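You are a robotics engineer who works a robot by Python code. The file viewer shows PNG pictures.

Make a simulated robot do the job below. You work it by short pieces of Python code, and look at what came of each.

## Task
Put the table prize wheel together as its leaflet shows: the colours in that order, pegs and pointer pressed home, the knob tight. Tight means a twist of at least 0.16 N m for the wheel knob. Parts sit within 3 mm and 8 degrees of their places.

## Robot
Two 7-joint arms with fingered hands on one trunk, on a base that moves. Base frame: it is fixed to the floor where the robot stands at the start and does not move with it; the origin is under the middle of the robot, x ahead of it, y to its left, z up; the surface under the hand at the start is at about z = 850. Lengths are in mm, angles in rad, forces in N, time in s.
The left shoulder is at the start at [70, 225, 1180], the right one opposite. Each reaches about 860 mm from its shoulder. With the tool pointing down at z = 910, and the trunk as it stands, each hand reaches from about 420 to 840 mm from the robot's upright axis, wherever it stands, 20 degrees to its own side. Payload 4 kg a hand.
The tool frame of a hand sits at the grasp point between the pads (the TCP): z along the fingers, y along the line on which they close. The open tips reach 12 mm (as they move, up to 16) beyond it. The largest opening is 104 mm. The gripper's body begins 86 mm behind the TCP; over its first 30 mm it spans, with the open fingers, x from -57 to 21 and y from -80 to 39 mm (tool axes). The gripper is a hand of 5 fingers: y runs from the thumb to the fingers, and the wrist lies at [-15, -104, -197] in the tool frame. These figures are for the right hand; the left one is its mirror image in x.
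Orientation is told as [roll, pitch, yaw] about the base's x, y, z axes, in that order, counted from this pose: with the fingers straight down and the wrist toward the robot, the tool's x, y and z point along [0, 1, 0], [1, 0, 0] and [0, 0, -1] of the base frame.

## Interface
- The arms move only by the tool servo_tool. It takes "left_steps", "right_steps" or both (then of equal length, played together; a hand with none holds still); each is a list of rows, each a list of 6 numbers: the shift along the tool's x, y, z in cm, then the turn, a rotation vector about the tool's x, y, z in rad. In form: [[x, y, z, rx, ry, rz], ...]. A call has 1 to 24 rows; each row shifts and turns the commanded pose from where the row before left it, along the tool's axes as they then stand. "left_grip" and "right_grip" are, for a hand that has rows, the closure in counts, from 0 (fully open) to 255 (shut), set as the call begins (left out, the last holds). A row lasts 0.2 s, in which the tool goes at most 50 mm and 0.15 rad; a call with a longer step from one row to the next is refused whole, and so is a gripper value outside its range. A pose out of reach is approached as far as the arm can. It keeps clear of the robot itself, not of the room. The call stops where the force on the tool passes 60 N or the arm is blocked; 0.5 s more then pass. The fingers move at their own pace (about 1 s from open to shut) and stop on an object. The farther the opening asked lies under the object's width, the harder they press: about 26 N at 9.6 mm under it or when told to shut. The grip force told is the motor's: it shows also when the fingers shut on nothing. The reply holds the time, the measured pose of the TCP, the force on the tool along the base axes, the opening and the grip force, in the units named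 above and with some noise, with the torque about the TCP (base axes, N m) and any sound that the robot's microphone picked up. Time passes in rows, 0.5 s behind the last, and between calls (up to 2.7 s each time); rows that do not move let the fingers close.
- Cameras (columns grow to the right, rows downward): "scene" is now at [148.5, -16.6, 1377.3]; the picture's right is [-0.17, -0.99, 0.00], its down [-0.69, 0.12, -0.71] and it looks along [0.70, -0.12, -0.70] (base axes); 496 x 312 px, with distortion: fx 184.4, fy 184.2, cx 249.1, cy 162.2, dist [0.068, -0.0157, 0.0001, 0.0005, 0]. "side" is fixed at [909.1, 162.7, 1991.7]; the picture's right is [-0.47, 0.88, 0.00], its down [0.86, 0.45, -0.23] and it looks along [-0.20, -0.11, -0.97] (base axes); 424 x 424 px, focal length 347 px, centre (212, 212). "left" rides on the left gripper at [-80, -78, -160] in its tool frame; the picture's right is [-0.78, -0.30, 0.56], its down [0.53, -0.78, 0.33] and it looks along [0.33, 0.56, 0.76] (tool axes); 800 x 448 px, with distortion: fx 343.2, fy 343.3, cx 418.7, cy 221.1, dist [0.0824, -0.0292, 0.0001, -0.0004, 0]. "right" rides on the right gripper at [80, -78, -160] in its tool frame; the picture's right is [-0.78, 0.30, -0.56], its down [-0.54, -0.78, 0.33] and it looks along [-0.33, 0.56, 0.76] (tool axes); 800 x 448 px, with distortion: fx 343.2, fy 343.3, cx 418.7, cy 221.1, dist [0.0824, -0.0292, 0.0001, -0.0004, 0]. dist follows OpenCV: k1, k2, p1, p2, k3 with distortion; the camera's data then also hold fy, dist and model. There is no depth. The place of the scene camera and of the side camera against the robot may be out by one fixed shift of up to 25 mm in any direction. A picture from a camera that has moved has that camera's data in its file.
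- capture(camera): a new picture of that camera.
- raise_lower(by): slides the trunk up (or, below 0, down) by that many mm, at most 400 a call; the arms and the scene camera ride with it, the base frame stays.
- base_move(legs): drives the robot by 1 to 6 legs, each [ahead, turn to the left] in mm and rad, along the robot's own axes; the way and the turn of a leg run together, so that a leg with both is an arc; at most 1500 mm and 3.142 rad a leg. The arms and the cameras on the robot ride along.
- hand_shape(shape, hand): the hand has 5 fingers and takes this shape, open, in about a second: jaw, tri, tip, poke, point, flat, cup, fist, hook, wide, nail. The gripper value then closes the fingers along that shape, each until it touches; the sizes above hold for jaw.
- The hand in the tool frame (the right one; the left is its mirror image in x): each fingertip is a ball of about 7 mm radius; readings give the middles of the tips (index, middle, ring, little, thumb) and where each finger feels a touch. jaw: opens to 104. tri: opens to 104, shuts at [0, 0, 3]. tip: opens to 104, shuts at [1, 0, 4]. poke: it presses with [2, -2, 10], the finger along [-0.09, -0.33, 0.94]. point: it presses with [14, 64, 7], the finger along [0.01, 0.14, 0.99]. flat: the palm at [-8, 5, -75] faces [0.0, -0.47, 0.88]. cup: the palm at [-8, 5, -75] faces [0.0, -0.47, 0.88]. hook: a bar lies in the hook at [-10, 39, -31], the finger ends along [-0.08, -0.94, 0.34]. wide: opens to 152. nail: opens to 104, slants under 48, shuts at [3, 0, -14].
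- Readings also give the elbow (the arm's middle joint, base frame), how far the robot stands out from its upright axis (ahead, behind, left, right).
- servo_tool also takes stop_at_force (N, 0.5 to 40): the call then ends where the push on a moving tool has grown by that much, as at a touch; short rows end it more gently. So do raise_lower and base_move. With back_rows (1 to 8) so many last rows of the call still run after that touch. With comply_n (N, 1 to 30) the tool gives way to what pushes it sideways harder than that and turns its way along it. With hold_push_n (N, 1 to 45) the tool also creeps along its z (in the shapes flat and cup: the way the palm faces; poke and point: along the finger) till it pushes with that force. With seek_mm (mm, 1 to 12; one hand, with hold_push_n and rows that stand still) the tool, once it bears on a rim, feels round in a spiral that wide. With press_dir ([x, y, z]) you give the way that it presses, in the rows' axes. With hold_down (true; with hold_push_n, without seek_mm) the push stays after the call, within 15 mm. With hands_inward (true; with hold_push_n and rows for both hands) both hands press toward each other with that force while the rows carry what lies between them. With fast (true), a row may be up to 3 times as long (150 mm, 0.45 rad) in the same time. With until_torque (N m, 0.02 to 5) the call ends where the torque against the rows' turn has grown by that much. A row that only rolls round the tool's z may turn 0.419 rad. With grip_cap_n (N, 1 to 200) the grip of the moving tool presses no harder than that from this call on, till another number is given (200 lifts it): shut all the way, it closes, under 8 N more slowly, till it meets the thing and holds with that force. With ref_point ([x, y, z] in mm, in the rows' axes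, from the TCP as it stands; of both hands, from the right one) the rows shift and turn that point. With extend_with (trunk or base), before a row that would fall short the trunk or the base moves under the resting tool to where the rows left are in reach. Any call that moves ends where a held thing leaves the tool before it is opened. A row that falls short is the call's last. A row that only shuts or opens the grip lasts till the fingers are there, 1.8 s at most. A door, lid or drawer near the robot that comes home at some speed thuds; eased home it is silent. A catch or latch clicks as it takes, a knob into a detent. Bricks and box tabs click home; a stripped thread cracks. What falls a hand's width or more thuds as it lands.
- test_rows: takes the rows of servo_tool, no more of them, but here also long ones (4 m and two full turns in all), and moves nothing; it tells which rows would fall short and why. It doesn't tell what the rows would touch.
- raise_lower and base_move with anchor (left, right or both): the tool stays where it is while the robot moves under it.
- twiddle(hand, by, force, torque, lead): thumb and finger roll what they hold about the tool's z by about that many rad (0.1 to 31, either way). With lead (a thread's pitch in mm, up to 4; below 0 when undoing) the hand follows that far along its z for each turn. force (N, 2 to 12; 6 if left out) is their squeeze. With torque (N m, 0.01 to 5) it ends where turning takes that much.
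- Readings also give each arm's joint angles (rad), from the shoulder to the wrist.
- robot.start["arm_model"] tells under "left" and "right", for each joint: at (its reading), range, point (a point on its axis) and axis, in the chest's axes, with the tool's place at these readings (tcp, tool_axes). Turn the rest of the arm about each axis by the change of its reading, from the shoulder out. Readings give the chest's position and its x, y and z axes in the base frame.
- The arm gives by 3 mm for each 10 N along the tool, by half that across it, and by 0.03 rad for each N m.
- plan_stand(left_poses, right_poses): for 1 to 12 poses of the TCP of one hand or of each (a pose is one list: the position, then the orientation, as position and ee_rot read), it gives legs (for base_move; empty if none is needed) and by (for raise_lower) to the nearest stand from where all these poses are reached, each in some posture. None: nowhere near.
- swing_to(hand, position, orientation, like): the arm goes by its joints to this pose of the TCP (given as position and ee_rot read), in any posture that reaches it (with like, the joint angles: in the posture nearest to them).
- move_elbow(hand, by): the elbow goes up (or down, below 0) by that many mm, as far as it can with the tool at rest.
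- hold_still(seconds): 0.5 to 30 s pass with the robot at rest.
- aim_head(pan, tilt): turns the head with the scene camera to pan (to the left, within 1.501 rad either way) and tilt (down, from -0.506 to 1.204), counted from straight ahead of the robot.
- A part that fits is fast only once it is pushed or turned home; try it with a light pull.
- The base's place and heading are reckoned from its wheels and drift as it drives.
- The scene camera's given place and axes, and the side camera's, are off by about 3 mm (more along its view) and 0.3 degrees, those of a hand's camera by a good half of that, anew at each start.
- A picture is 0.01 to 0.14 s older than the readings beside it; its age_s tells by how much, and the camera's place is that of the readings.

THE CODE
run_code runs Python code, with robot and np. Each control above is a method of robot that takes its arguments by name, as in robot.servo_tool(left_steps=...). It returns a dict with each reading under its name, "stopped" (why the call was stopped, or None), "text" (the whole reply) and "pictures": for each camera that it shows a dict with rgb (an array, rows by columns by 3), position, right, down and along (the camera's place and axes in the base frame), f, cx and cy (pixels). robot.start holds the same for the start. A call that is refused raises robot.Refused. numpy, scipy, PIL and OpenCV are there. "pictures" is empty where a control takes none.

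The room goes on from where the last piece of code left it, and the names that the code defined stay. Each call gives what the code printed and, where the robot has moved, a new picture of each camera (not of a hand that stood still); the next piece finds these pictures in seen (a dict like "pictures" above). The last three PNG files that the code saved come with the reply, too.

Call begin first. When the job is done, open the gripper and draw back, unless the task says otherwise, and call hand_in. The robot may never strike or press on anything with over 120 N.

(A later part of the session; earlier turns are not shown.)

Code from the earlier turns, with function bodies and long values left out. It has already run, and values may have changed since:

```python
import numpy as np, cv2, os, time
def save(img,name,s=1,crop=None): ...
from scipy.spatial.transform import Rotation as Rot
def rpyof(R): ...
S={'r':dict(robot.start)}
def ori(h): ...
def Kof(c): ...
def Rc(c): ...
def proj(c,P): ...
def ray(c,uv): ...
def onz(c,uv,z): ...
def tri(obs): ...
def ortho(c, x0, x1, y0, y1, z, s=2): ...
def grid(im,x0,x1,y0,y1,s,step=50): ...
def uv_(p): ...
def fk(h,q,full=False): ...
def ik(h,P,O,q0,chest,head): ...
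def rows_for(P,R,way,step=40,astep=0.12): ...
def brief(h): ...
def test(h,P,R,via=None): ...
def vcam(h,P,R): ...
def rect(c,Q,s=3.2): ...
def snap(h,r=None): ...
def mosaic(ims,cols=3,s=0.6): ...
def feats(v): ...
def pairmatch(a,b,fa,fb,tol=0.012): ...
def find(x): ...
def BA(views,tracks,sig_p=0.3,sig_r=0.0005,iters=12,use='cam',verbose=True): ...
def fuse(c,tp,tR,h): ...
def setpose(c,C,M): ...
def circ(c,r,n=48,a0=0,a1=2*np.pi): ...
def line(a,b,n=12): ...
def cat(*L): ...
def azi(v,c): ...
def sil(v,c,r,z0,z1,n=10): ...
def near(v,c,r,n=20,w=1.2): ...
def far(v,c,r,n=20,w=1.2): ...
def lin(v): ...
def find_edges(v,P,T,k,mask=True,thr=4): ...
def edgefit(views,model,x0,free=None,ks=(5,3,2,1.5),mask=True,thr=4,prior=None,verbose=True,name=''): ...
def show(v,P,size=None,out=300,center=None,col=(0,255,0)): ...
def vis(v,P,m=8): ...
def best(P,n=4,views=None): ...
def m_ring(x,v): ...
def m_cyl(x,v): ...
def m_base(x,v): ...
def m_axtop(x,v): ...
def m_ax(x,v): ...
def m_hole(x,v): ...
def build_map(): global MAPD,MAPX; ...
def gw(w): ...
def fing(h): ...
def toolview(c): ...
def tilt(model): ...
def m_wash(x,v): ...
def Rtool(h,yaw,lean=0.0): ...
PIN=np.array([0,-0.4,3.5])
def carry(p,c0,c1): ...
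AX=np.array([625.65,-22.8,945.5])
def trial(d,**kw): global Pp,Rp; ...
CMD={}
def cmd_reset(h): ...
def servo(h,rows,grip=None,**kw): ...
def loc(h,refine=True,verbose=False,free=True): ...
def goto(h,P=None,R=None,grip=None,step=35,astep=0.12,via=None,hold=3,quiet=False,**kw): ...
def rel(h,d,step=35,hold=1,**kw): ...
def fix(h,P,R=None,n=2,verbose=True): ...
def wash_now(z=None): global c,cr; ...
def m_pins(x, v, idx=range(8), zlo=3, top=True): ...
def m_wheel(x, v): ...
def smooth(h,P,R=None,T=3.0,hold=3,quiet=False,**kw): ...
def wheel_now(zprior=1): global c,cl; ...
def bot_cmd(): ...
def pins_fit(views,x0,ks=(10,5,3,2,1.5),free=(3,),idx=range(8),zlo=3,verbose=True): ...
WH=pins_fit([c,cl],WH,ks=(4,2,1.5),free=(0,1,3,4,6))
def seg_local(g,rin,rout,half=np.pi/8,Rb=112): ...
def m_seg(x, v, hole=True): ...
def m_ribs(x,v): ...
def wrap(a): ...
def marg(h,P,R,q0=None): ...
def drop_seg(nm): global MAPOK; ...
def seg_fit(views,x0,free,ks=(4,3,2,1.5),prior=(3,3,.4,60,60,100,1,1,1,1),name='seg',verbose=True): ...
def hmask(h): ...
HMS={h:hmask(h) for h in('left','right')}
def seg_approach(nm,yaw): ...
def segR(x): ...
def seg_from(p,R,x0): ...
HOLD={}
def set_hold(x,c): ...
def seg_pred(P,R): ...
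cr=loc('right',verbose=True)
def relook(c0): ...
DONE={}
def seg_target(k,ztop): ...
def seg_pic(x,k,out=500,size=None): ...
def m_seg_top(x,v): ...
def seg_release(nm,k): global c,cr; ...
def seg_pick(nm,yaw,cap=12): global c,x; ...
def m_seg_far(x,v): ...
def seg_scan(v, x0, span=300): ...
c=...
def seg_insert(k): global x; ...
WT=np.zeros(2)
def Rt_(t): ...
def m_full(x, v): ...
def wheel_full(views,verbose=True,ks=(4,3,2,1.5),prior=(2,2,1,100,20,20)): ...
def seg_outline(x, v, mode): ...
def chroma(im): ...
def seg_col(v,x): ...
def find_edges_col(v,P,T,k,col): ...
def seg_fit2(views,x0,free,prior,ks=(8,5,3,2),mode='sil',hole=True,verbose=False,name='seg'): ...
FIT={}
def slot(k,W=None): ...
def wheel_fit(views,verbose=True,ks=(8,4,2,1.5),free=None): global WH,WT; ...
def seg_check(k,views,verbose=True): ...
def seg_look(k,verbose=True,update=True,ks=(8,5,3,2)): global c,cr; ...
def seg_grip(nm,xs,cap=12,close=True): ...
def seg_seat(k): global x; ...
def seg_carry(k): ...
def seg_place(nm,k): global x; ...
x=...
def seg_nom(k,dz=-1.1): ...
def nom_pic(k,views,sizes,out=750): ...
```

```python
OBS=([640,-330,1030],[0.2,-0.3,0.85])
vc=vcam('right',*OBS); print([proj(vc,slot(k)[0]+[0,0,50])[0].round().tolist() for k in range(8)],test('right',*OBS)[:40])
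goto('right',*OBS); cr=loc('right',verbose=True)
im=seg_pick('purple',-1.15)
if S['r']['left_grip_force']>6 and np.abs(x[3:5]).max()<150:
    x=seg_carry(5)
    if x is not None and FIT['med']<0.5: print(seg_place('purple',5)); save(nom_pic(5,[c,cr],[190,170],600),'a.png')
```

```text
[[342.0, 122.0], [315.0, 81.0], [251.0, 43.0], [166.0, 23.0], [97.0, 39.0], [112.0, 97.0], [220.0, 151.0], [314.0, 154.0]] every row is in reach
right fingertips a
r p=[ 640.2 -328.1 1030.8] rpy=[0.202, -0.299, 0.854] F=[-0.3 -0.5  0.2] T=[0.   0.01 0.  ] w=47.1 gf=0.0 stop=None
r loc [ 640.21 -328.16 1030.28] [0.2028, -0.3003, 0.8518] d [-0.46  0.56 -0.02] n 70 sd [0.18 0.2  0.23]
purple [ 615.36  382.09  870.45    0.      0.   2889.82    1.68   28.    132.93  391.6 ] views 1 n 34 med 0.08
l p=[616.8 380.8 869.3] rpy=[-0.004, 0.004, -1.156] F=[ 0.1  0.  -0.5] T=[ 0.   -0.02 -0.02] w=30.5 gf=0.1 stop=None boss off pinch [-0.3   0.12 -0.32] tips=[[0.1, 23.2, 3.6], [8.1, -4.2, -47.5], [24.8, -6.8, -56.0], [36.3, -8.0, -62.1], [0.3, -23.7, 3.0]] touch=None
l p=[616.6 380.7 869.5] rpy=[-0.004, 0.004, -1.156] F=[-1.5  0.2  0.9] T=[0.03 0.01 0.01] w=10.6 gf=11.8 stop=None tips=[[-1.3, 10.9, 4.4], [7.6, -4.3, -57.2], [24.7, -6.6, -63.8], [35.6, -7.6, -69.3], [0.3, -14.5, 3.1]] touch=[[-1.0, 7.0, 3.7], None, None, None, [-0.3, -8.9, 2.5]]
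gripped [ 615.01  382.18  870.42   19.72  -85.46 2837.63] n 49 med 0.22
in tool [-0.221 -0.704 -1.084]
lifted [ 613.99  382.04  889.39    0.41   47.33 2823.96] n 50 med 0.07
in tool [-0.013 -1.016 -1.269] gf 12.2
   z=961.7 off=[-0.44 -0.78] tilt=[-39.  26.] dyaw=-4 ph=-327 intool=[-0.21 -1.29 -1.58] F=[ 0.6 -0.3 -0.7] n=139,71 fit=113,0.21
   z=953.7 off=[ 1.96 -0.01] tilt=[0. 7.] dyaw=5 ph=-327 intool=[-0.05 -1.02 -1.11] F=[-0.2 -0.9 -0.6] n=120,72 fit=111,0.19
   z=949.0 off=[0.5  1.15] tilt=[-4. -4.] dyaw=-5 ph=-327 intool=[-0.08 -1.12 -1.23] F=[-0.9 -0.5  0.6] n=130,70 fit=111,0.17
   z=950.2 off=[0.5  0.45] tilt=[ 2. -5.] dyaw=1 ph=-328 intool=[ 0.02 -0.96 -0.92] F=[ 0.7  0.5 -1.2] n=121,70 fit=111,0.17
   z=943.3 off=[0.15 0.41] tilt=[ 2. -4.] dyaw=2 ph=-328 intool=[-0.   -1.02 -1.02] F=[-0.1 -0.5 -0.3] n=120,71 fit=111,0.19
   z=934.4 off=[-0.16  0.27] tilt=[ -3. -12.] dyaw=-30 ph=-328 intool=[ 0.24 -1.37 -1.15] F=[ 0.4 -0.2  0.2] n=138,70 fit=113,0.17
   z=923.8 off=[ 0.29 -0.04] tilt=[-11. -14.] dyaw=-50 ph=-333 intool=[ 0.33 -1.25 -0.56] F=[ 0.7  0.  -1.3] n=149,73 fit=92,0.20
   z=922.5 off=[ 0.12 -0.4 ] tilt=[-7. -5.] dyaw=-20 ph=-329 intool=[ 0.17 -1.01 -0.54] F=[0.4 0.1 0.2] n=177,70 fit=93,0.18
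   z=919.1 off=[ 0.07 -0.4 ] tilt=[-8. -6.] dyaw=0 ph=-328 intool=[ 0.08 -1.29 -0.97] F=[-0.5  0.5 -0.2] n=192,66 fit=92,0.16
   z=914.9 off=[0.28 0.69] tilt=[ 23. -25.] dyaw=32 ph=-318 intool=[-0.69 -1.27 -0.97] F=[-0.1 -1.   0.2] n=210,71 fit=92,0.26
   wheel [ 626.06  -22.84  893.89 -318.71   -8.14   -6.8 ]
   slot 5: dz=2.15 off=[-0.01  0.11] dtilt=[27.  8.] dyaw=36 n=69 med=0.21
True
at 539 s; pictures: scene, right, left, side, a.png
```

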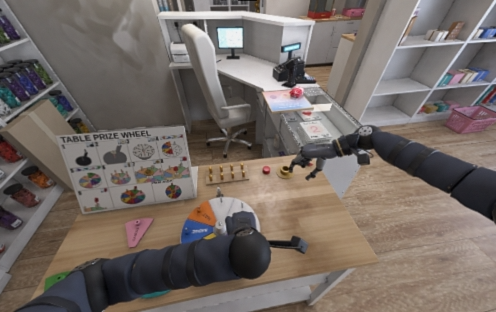

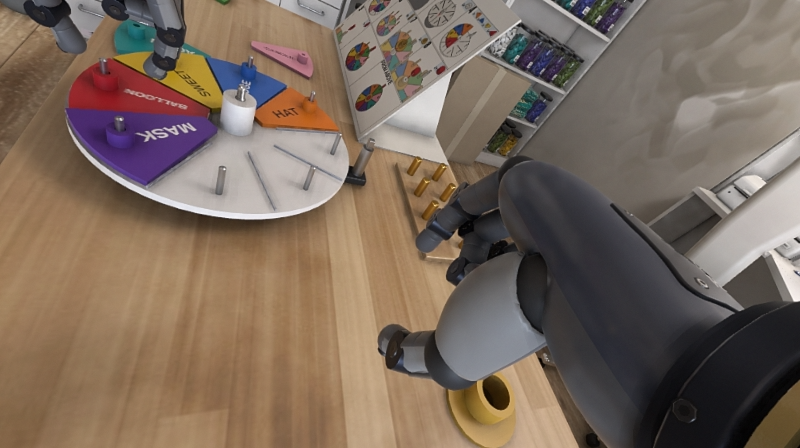

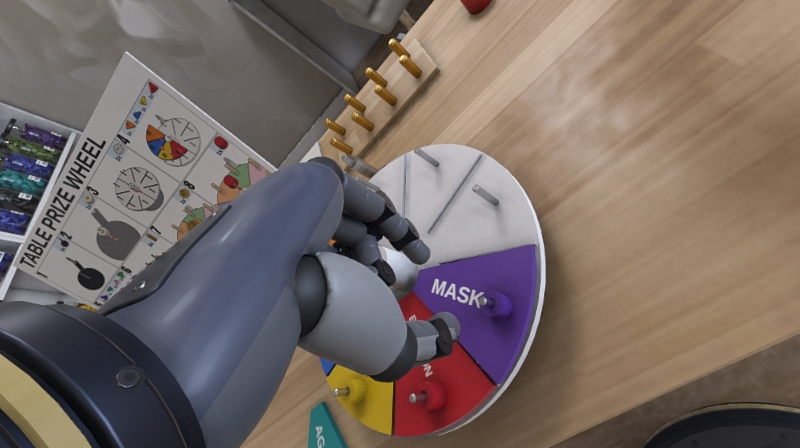

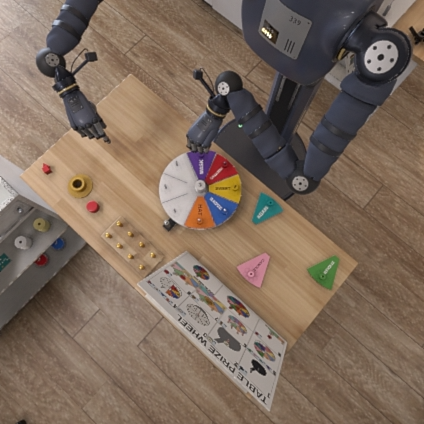

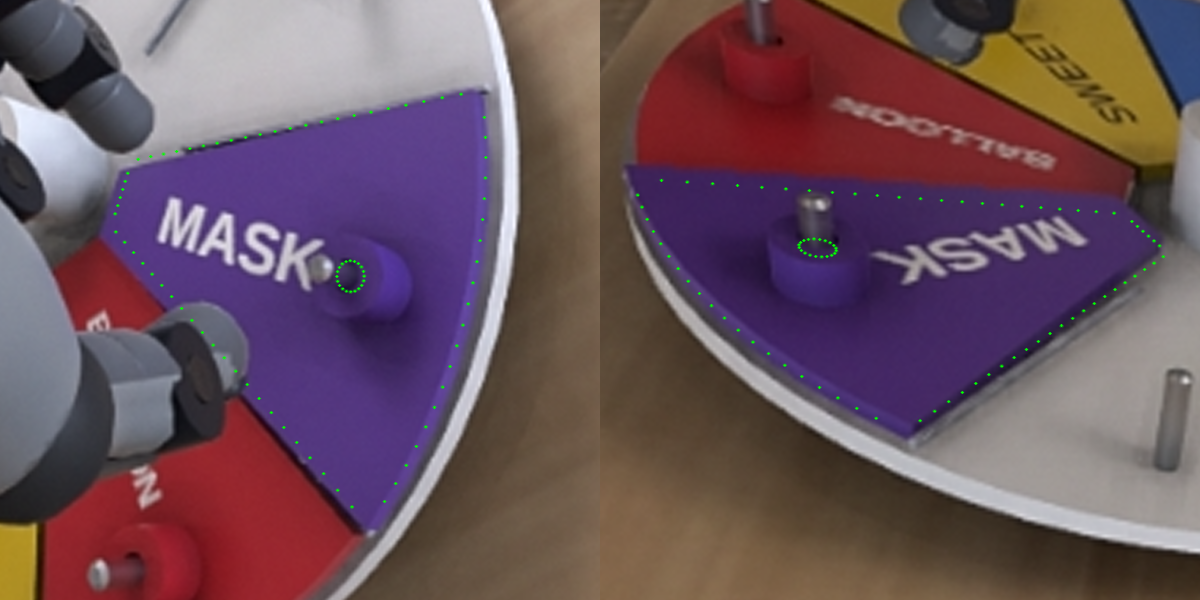

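```python
def seg_regrip(k,xs,cap=8):
    global x,c,cr
    R=Rtool('left',rpyof(CMD['left']['R'])[2]); P=np.r_[xs[:2],xs[2]-5.0]-R@PIN
    goto('left',P+[0,0,30],R,step=15,grip=gw(32),quiet=True); loc('left'); goto('left',P+[0,0,8],R,step=8,quiet=True,hold=1); loc('left')
    goto('left',P,R,step=2,stop_at_force=2.5,hold=1,quiet=True); c=loc('left'); print(c['R'].T@(xs[:3]-c['P']))
    servo('left',[[0]*6]*5,255,grip_cap_n=cap); print(brief('left'))
    c=loc('left',free=False); c['mask']=HMS['left']; cr=loc('right'); wheel_fit([c,cr])
    x=seg_fit2([c,cr],seg_scan(c,np.r_[slot(k)[0][:2],xs[2:]],120),[0,1,2,3,4,5],(.5,.5,1.5,40,40,100),hole=False,verbose=True); set_hold(x,c)
    x=seg_look(k,update=False)
SKIP=set(); DONE.pop(5)
seg_regrip(5,x); DONE[5]='purple'
save(nom_pic(5,[c,cr],[240,170],600),'a.png')
```

```text
[ 0.726 -0.539 -1.412]
l p=[526.6 -73.2 914.4] rpy=[0.002, -0.001, -0.329] F=[ 0.1 -0.4 -0.2] T=[0.   0.   0.02] w=10.0 gf=8.0 stop=None
   wheel [ 625.77  -22.93  893.84 -328.6    -3.58   -6.45]
seg [ 524.81  -72.57  915.15   -5.67   11.08 3603.33] n 91 med 0.16
   z=915.1 off=[-0.71 -0.56] tilt=[-4. 11.] dyaw=5 ph=-329 intool=[ 0.63 -1.65 -0.7 ] F=[ 0.1 -0.4 -0.2] n=215,62 fit=91,0.15
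at 545 s; pictures: scene, left, side, a.png
```

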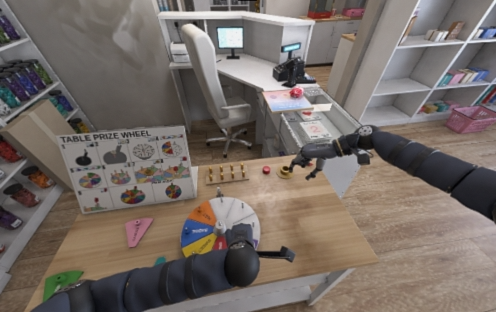

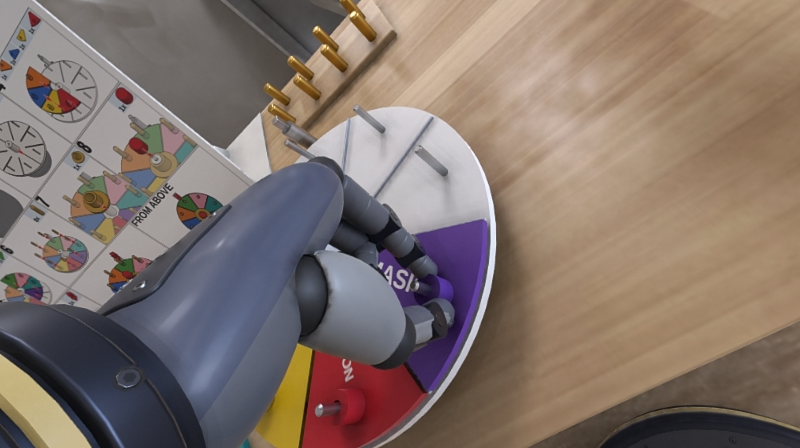

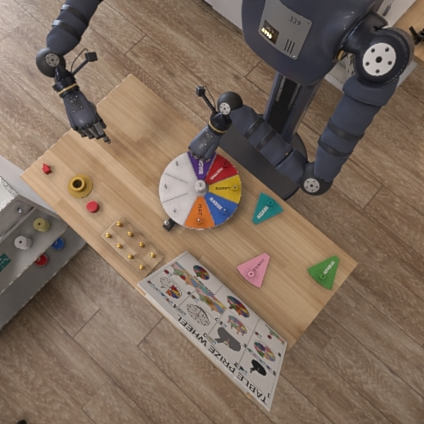

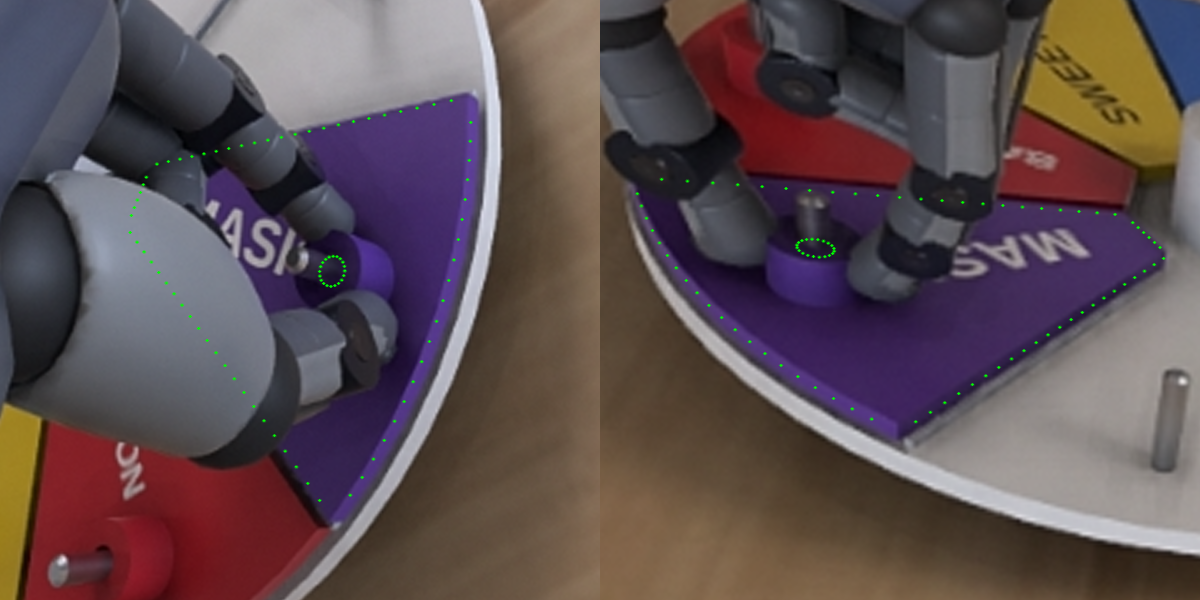

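```python
def seg_settle(k,n=4):
    global x
    for i in range(n):
        p,a=slot(k); dy=wrap(x[5]/1000-a); dz=x[2]-p[2]-20
        if dz<-0.2 and abs(dy)<0.02: return True
        R=Rot.from_rotvec([0,0,-dy]).as_matrix()@CMD['left']['R']
        P=CMD['left']['P']+CMD['left']['R']@HOLD['p']-R@HOLD['p']
        if abs(dy)>0.012: goto('left',P+[0,0,1.0],R,hold=1,quiet=True); P=P+[0,0,0.3]
        goto('left',P-[0,0,max(0.8,dz+2.2)],R,step=1,hold=1,stop_at_force=2.5,quiet=True); x=seg_look(k,update=False)
    p,a=slot(k); return x[2]-p[2]-20<-0.2 and abs(wrap(x[5]/1000-a))<0.02
print(seg_settle(5,2))
x=seg_release('purple',5); save(nom_pic(5,[c,cr],[190,170],600),'a.png')
```

```text
z=912.6 off=[-0.88 -1.2 ] tilt=[  5. -41.] dyaw=-13 ph=-326 intool=[-0.56 -3.02 -1.84] F=[0.8 0.2 2.4] n=213,71 fit=89,0.29
True
   wheel [ 626.12  -22.42  894.51 -279.9     9.27   -5.16]
   slot 5: dz=0.59 off=[0.03 0.02] dtilt=[-21.  -1.] dyaw=-0 n=58 med=0.14
at 550 s; pictures: scene, left, side, a.png
```

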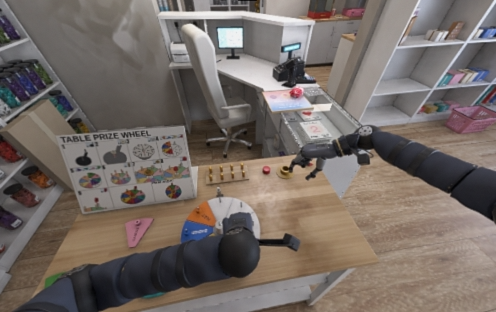

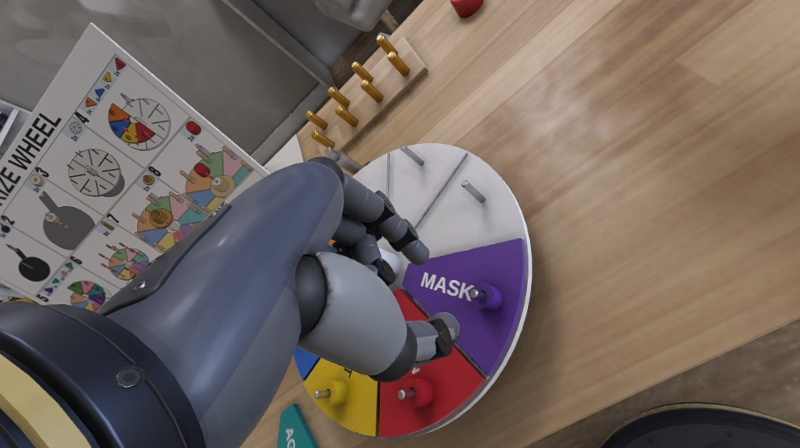

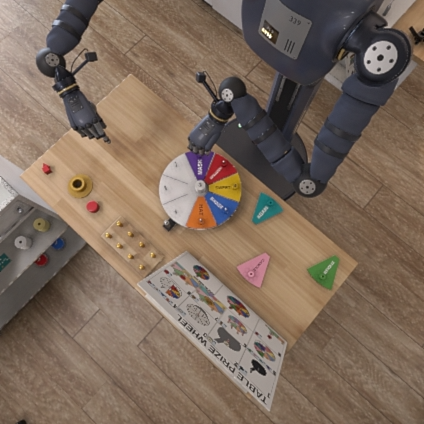

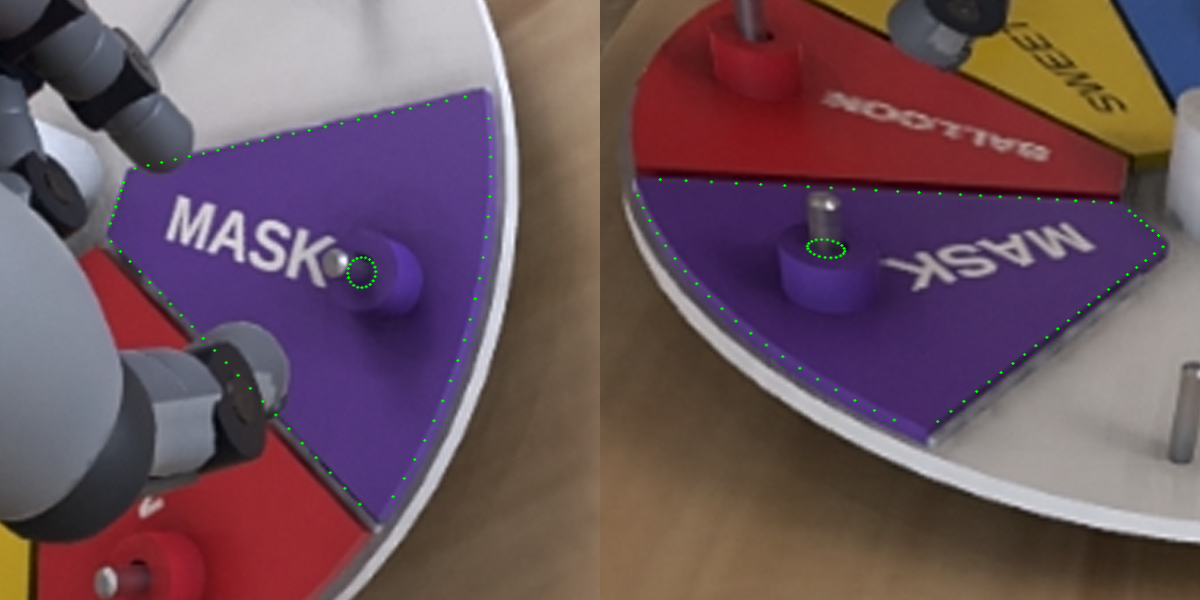

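```python
def m_boss(x,v):
    # x,y,z of boss top ; pin top height over it
    return cat(circ(x[:3],9,32),sil(v,x,9,x[2]-11,x[2]-2,5))
def m_pintop(x,v): return cat(far(v,x[:3],2.9,10,1.3),sil(v,x,2.9,x[2]-8,x[2]-2,5))
def boss_report(views,ks_=None):
    out={}
    for k in (ks_ or sorted(DONE)):
        p,a=slot(k); vs=[v for v in views if vis(v,p+[0,0,20],14)]
        if len(vs)<2: print(k,'not seen'); continue
        pt=edgefit(vs,m_pintop,p+[0,0,31.1],ks=(3,2,1.5),verbose=False,prior=[1,1,2])
        b=edgefit(vs,m_boss,np.r_[pt[:2],pt[2]-12],ks=(3,2,1.5),verbose=False,prior=[.3,.3,3],thr=2.5)
        xs=seg_fit2(vs,np.r_[b,WT,a*1000,1.68,28,132.93,391.6],[2,3,4,5],(.25,.25,2,30,30,60),ks=(4,3,2),mode='top',hole=False)
        print(k,DONE.get(k),'views',len(vs),'pin',pt.round(2),'vs slot',(pt-p-[0,0,31.1]).round(2),'stands out',round(pt[2]-b[2],2),'| plate z-pin',round(xs[2]-pt[2],2),'dtilt',(xs[3:5]-WT).round(0),'dyaw',round(wrap(xs[5]/1000-a)*1000),round(FIT['med'],2)); out[k]=(pt,b,xs)
    return out
IV=[]
for P,R in [([620,20,1020],[0,0.1,-0.7]),([660,120,1010],[0,0.0,-1.3]),([600,60,1020],[0,0.1,-0.2])]:
    t=test('left',P,R)
    if not t.startswith('every'): print(P,R,t[:200]); continue
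    goto('left',P,R,quiet=True); v=loc('left',verbose=True); v['mask']=HMS['left']; IV.append(v)
cr=loc('right'); IV.append(cr); wheel_fit(IV); o=boss_report(IV)
save(mosaic([v['rgb'] for v in IV],2,0.9),'a.png')
```

```text
l loc [ 622.59   18.48 1023.7 ] [-0.0016, 0.1022, -0.7025] d [-0.32  0.15 -0.02] n 68 sd [0.2  0.13 0.12]
l loc [ 658.12  118.84 1006.89] [-0.0046, -0.0028, -1.2966] d [-0.83 -0.52 -0.41] n 68 sd [0.09 0.08 0.12]
l loc [ 601.31   60.64 1017.8 ] [0.0053, 0.0984, -0.2031] d [ 0.09 -0.14  0.07] n 343 sd [0.14 0.09 0.11]
   wheel [ 625.86  -22.61  894.74 -279.76    1.32   -2.93]
1 orange views 2 pin [719.46  30.9  928.14] vs slot [-4.17 -0.63  1.94] stands out 14.31 | plate z-pin -14.39 dtilt [7. 2.] dyaw -7 0.2
2 blue views 3 pin [657.11  84.83 923.94] vs slot [ 0.45 -0.02 -2.13] stands out 10.54 | plate z-pin -10.31 dtilt [-1.  2.] dyaw 13 0.11
3 yellow views 4 pin [571.62  75.42 925.95] vs slot [0.03 0.21 0.13] stands out 12.61 | plate z-pin -12.56 dtilt [-1. -4.] dyaw 6 0.14
4 red views 4 pin [518.01   8.54 925.76] vs slot [-0.26  0.3   0.19] stands out 12.46 | plate z-pin -12.5 dtilt [-3. -4.] dyaw 8 0.26
5 purple views 4 pin [527.64 -77.68 923.25] vs slot [-0.28 -0.86 -2.24] stands out 9.83 | plate z-pin -9.88 dtilt [ 0. -6.] dyaw 7 0.17
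at 556 s; pictures: scene, left, side, a.png
```

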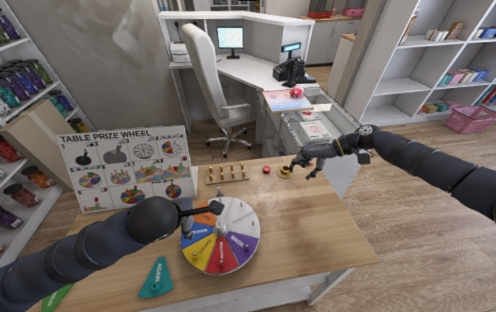

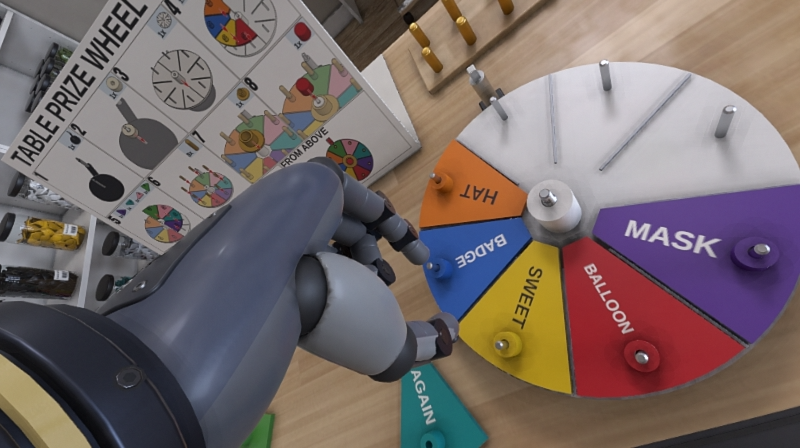

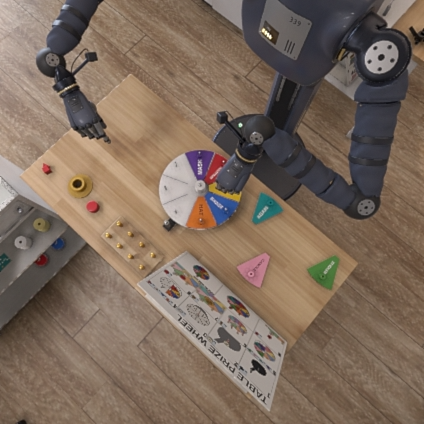

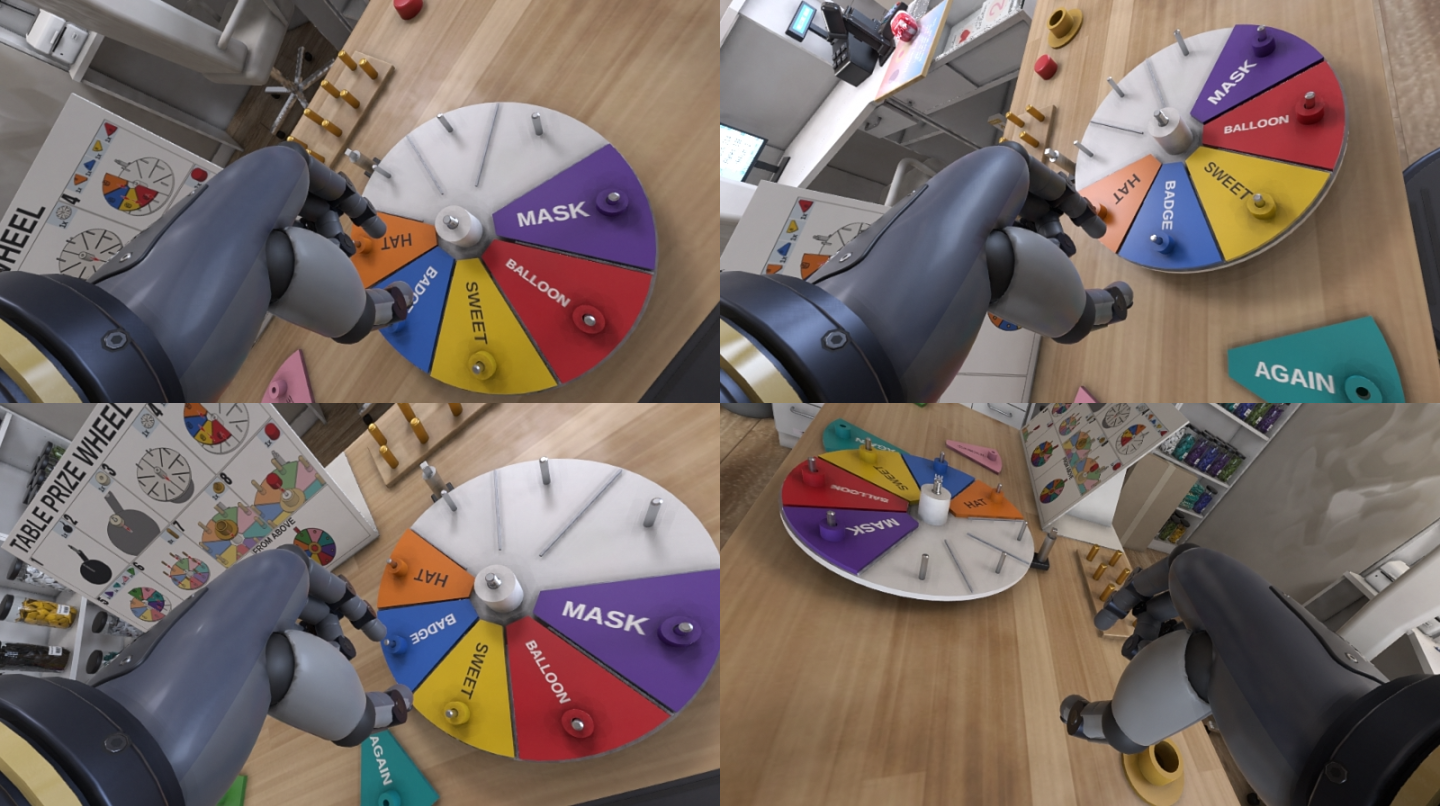

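```python
def seg_place(nm,k):
    global x
    if seg_insert(k):
        x=seg_seat(k); ok=seg_settle(k,3); print('   settled',ok)
        if ok or x[2]<915:
            x=seg_release(nm,k); save(nom_pic(k,[c,cr],[220,180],600),'a.png'); return True
    save(seg_pic(x,k,600),'a.png'); return False
im=seg_pick('teal',-1.7,cap=10)
if S['r']['left_grip_force']>6 and np.abs(x[3:5]).max()<150:
    x=seg_carry(6)
    if x is not None: save(seg_pic(x,6,600),'a.png')
```

```text
teal [ 555.99  201.39  870.45    0.      0.   2904.98    1.68   28.    132.93  391.6 ] views 1 n 35 med 0.09
l p=[556.2 201.2 870.2] rpy=[0.003, -0.005, -1.698] F=[-0.9 -0.1  0.7] T=[ 0.   -0.02  0.02] w=30.2 gf=0.1 stop=None boss off pinch [-0.49 -0.23  0.45] tips=[[-0.3, 22.6, 4.8], [8.1, -3.8, -47.2], [25.7, -6.9, -55.1], [36.7, -8.4, -62.2], [0.1, -23.8, 3.3]] touch=None
l p=[555.8 201.3 868.9] rpy=[0.003, -0.003, -1.7] F=[-0.4  0.4 -0.2] T=[ 0.03  0.02 -0.01] w=12.2 gf=9.5 stop=None tips=[[-0.7, 11.4, 4.0], [8.1, -3.2, -57.7], [25.1, -6.3, -64.5], [35.2, -7.4, -69.9], [0.4, -14.8, 2.9]] touch=[[0.1, 6.4, 4.0], None, None, None, [-1.2, -10.0, 3.5]]
gripped [ 556.15  202.13  870.59   15.81   -5.01 2928.29] n 49 med 0.11
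in tool [ 0.426 -1.351 -1.744]
lifted [ 555.48  200.91  891.02   35.5    79.77 2942.05] n 50 med 0.13
in tool [ 0.555 -1.517 -1.999] gf 10.2
   z=961.3 off=[-0.37  0.38] tilt=[-26.   9.] dyaw=8 ph=-281 intool=[ 0.66 -1.4  -1.79] F=[-0.5  0.3 -0.2] n=84,70 fit=86,0.30
   z=955.4 off=[-0.28 -1.72] tilt=[-8.  7.] dyaw=4 ph=-280 intool=[ 0.69 -1.43 -1.91] F=[ 0.5  0.1 -0.1] n=79,74 fit=58,0.19
at 577 s; pictures: scene, left, side, a.png
```

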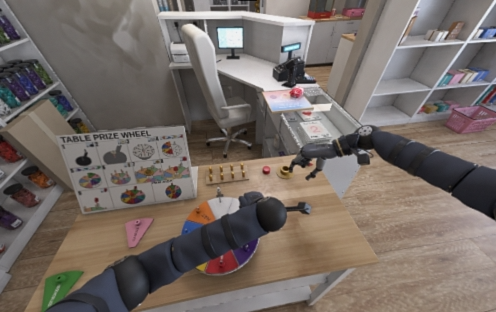

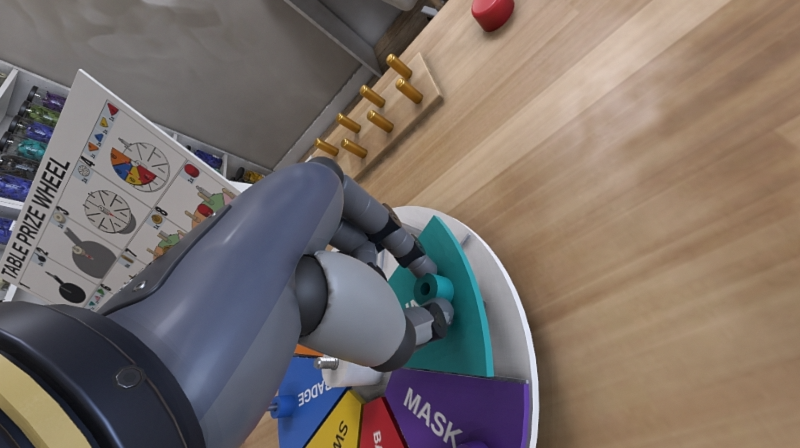

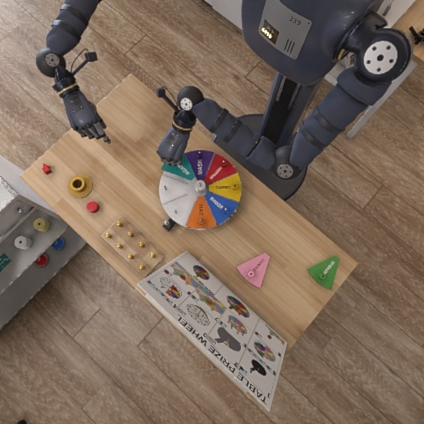

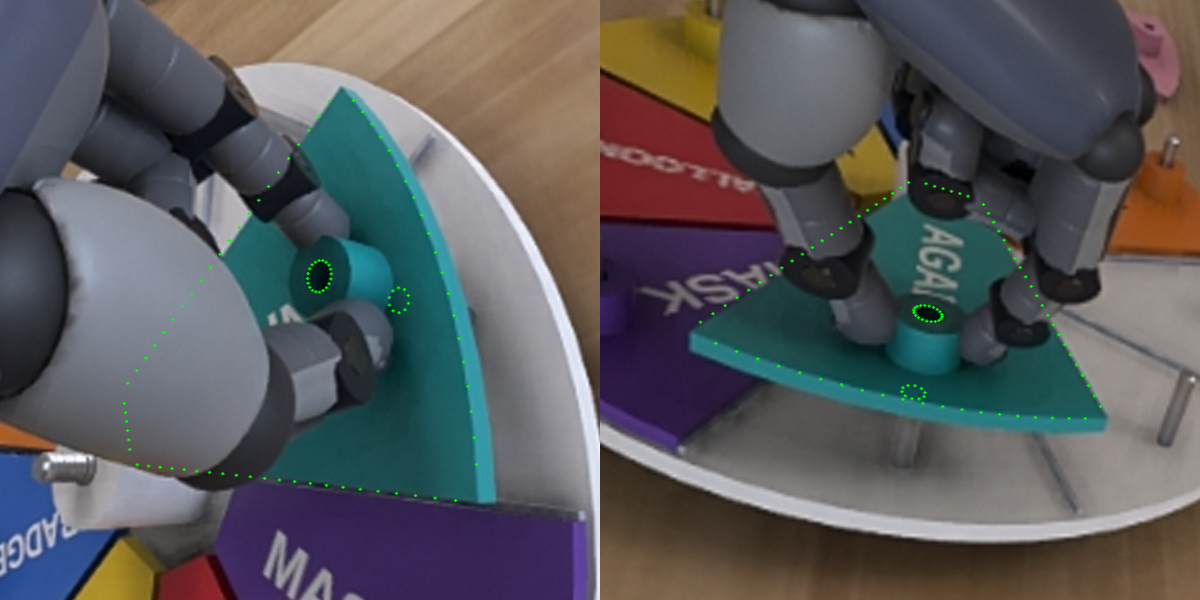

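```python
print(seg_place('teal',6))
```

```text
z=948.3 off=[0.63 0.31] tilt=[17. -8.] dyaw=2 ph=-281 intool=[ 0.56 -1.32 -1.68] F=[-0.5  0.4 -0.7] n=71,70 fit=87,0.45
   z=942.9 off=[-0.14  1.12] tilt=[-29.   5.] dyaw=0 ph=-280 intool=[ 0.91 -1.41 -1.54] F=[ 0.  -0.1 -0.3] n=75,72 fit=79,0.27
   z=934.9 off=[0.3  0.35] tilt=[ -8. -19.] dyaw=3 ph=-285 intool=[ 0.56 -1.48 -2.05] F=[-0.1  0.3 -0.1] n=86,73 fit=72,0.21
   z=923.7 off=[0.7  1.11] tilt=[ 36. -23.] dyaw=4 ph=-289 intool=[ 0.25 -1.45 -1.  ] F=[-1.  -0.1 -0.3] n=76,68 fit=60,0.36
   z=921.1 off=[0.58 0.76] tilt=[ 45. -39.] dyaw=3 ph=-298 intool=[ 0.03 -1.47 -0.76] F=[-0.1 -0.3  0.4] n=80,77 fit=59,0.37
   z=919.4 off=[-0.19  0.01] tilt=[-10. -15.] dyaw=7 ph=-303 intool=[ 0.76 -1.64 -0.85] F=[ 0.4 -0.4 -0.7] n=65,71 fit=73,0.26
   z=913.4 off=[0.55 1.23] tilt=[ 60. -20.] dyaw=-15 ph=-303 intool=[ 0.45 -1.29 -0.92] F=[ 0.1 -2.  -0.1] n=86,72 fit=63,0.42
l p=[ 593.8 -130.   911. ] rpy=[0.114, -0.029, -0.218] F=[-0.2  0.4  2.7] T=[0.03 0.01 0.02] w=12.1 gf=10.4 stop=stopped in row 6 (left hand): the force on the tool changed by as much as was asked; the commanded pose now lies on the row's line, as far along as the tool got
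   z=911.4 off=[1.18 1.57] tilt=[ 84. -38.] dyaw=11 ph=-305 intool=[ 0.22 -1.25 -1.27] F=[-0.2  0.4  2.7] n=89,66 fit=66,0.44
   settled True
   wheel [ 626.36  -22.5   893.73 -350.18   -1.    -13.98]
   slot 6: dz=0.49 off=[-0.01  0.06] dtilt=[ 4. 24.] dyaw=10 n=83 med=0.13
True
at 592 s; pictures: scene, left, side, a.png
```

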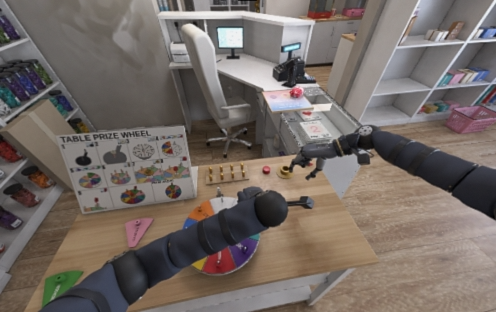

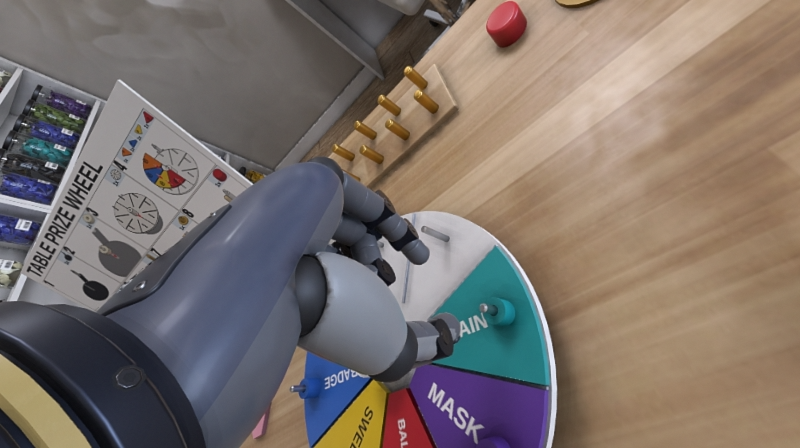

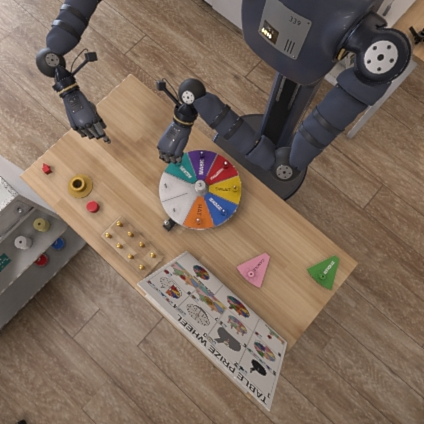

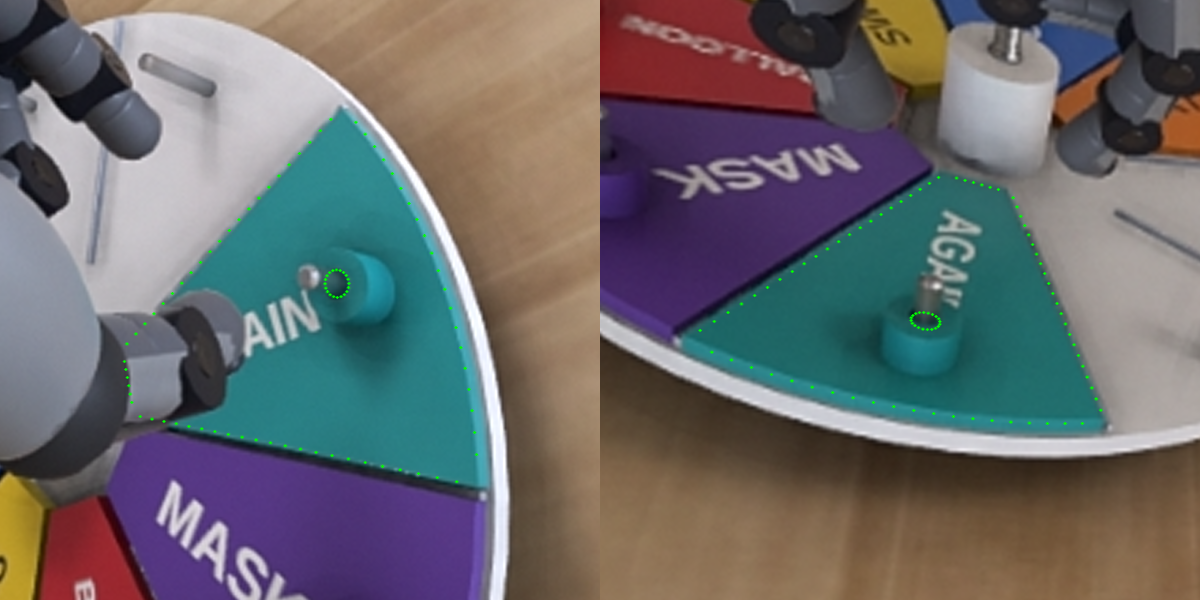

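```python
PEGS=set()
def m_full(x,v):
    R=Rt_(x[4:6]); vv={'position':R.T@(v['position']-x[:3])}; L=[]
    az=np.arctan2(*(v['position'][:2]-AX[:2])[::-1]); ph0=WH[3]/1000
    for k in range(8):
        if k in SKIP: continue
        a=x[3]/1000+k*np.pi/4; p=[111.85*np.cos(a),111.85*np.sin(a),18.7]
        if k in PEGS: L+=[sil(vv,p,6,22,42,6),sil(vv,p,9,8,17,4),near(vv,p,9,8,1.2)]
        elif k in DONE: L+=[m_pins([0,0,0,x[3],111.85,2.9,31.1],vv,[k],zlo=23),circ(p,9,20),sil(vv,p,9,8,17,4)]
        else: L.append(m_pins([0,0,0,x[3],111.85,2.9,31.1],vv,[k],zlo=3))
        cs=np.cos(ph0+k*np.pi/4-az); dist=np.linalg.norm(v['position'][:2]-AX[:2])
        if cs*dist<100: L.append(circ([0,0,4.7],132.93,8,a-.3,a+.37) if k in DONE else circ([0,0,0],134.07,8,a-.3,a+.37))
        elif cs*dist>170: L.append(circ([0,0,-9.6],134.07,8,a-.3,a+.37))
    if 'hub' not in SKIP: L+=[far(vv,[0,0,36.7],15.9,20,1.5),sil(vv,[0,0],15.9,14,32,6)]
    P,T=cat(*L); return P@R.T+x[:3],T@R.T
def wheel_fit(views,verbose=True,ks=(8,4,2,1.5),free=None):
    global WH,WT
    x0=np.r_[WC,WH[3],0,0]
    x=edgefit(views,m_full,x0,free=[3],ks=ks[:2],verbose=False)
    x=edgefit(views,m_full,x,ks=(3,2,1.5),prior=(.15,.15,.05,100,1.5,1.5),verbose=False)
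    WH[:4]=x[:4]; WT=x[4:6]
    if verbose: print('   wheel',x.round(2))
WC=np.array([625.85,-22.8,894.72])
wheel_fit([c,cr]); x=seg_check(6,[c,cr]); seg_check(5,[c,cr])
im=seg_pick('pink',-0.25,cap=10)
if S['r']['left_grip_force']>6 and np.abs(x[3:5]).max()<150:
    x=seg_carry(7)
    if x is not None: save(seg_pic(x,7,600),'a.png')
```

```text
wheel [ 626.09  -22.45  894.73 -350.82   -0.94   -3.32]
   slot 6: dz=-0.92 off=[0.02 0.02] dtilt=[ 4. 14.] dyaw=11 n=83 med=0.13
   slot 5: dz=-0.44 off=[-0.01  0.  ] dtilt=[-7.  3.] dyaw=-2 n=39 med=0.19
pink [ 794.34  246.72  870.45    0.      0.   -252.98    1.68   28.    132.93  391.6 ] views 1 n 51 med 0.06
l p=[795.6 245.8 870.6] rpy=[-0.005, 0.002, -0.248] F=[ 0.1 -1.2  0.2] T=[0.   0.01 0.01] w=31.3 gf=0.0 stop=None boss off pinch [-0.36 -0.62  0.03] tips=[[0.2, 23.3, 4.6], [9.0, -4.7, -46.5], [25.2, -6.8, -55.7], [36.0, -7.3, -62.3], [-1.2, -24.2, 3.3]] touch=None
l p=[795.6 245.8 870.5] rpy=[-0.005, 0.002, -0.248] F=[ 0.6 -0.3 -0.1] T=[-0.02 -0.01 -0.02] w=12.4 gf=10.2 stop=None tips=[[-0.8, 11.0, 3.7], [8.6, -3.6, -56.1], [24.5, -5.4, -63.3], [35.9, -5.9, -69.3], [0.0, -14.6, 2.6]] touch=[[-1.4, 7.7, 3.8], None, None, None, [0.0, -9.8, 2.7]]
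gripped [ 794.11  246.57  870.83   -0.28    3.32 -268.5 ] n 62 med 0.19
in tool [-0.496 -1.051 -1.429]
lifted [ 794.57  247.47  891.37    1.86    4.81 -272.21] n 62 med 0.1
in tool [-0.519 -1.116 -1.628] gf 10.5
   z=963.6 off=[-0.6  1.3] tilt=[-2.  7.] dyaw=2 ph=-352 intool=[-0.66 -1.28 -2.19] F=[ 0.3 -0.8 -0.6] n=37,67 fit=122,0.21
   z=954.7 off=[-0.75  0.24] tilt=[5. 2.] dyaw=2 ph=-352 intool=[-0.67 -1.28 -2.15] F=[ 0.5 -0.4 -0.2] n=31,61 fit=119,0.16
at 610 s; pictures: scene, left, side, a.png
```

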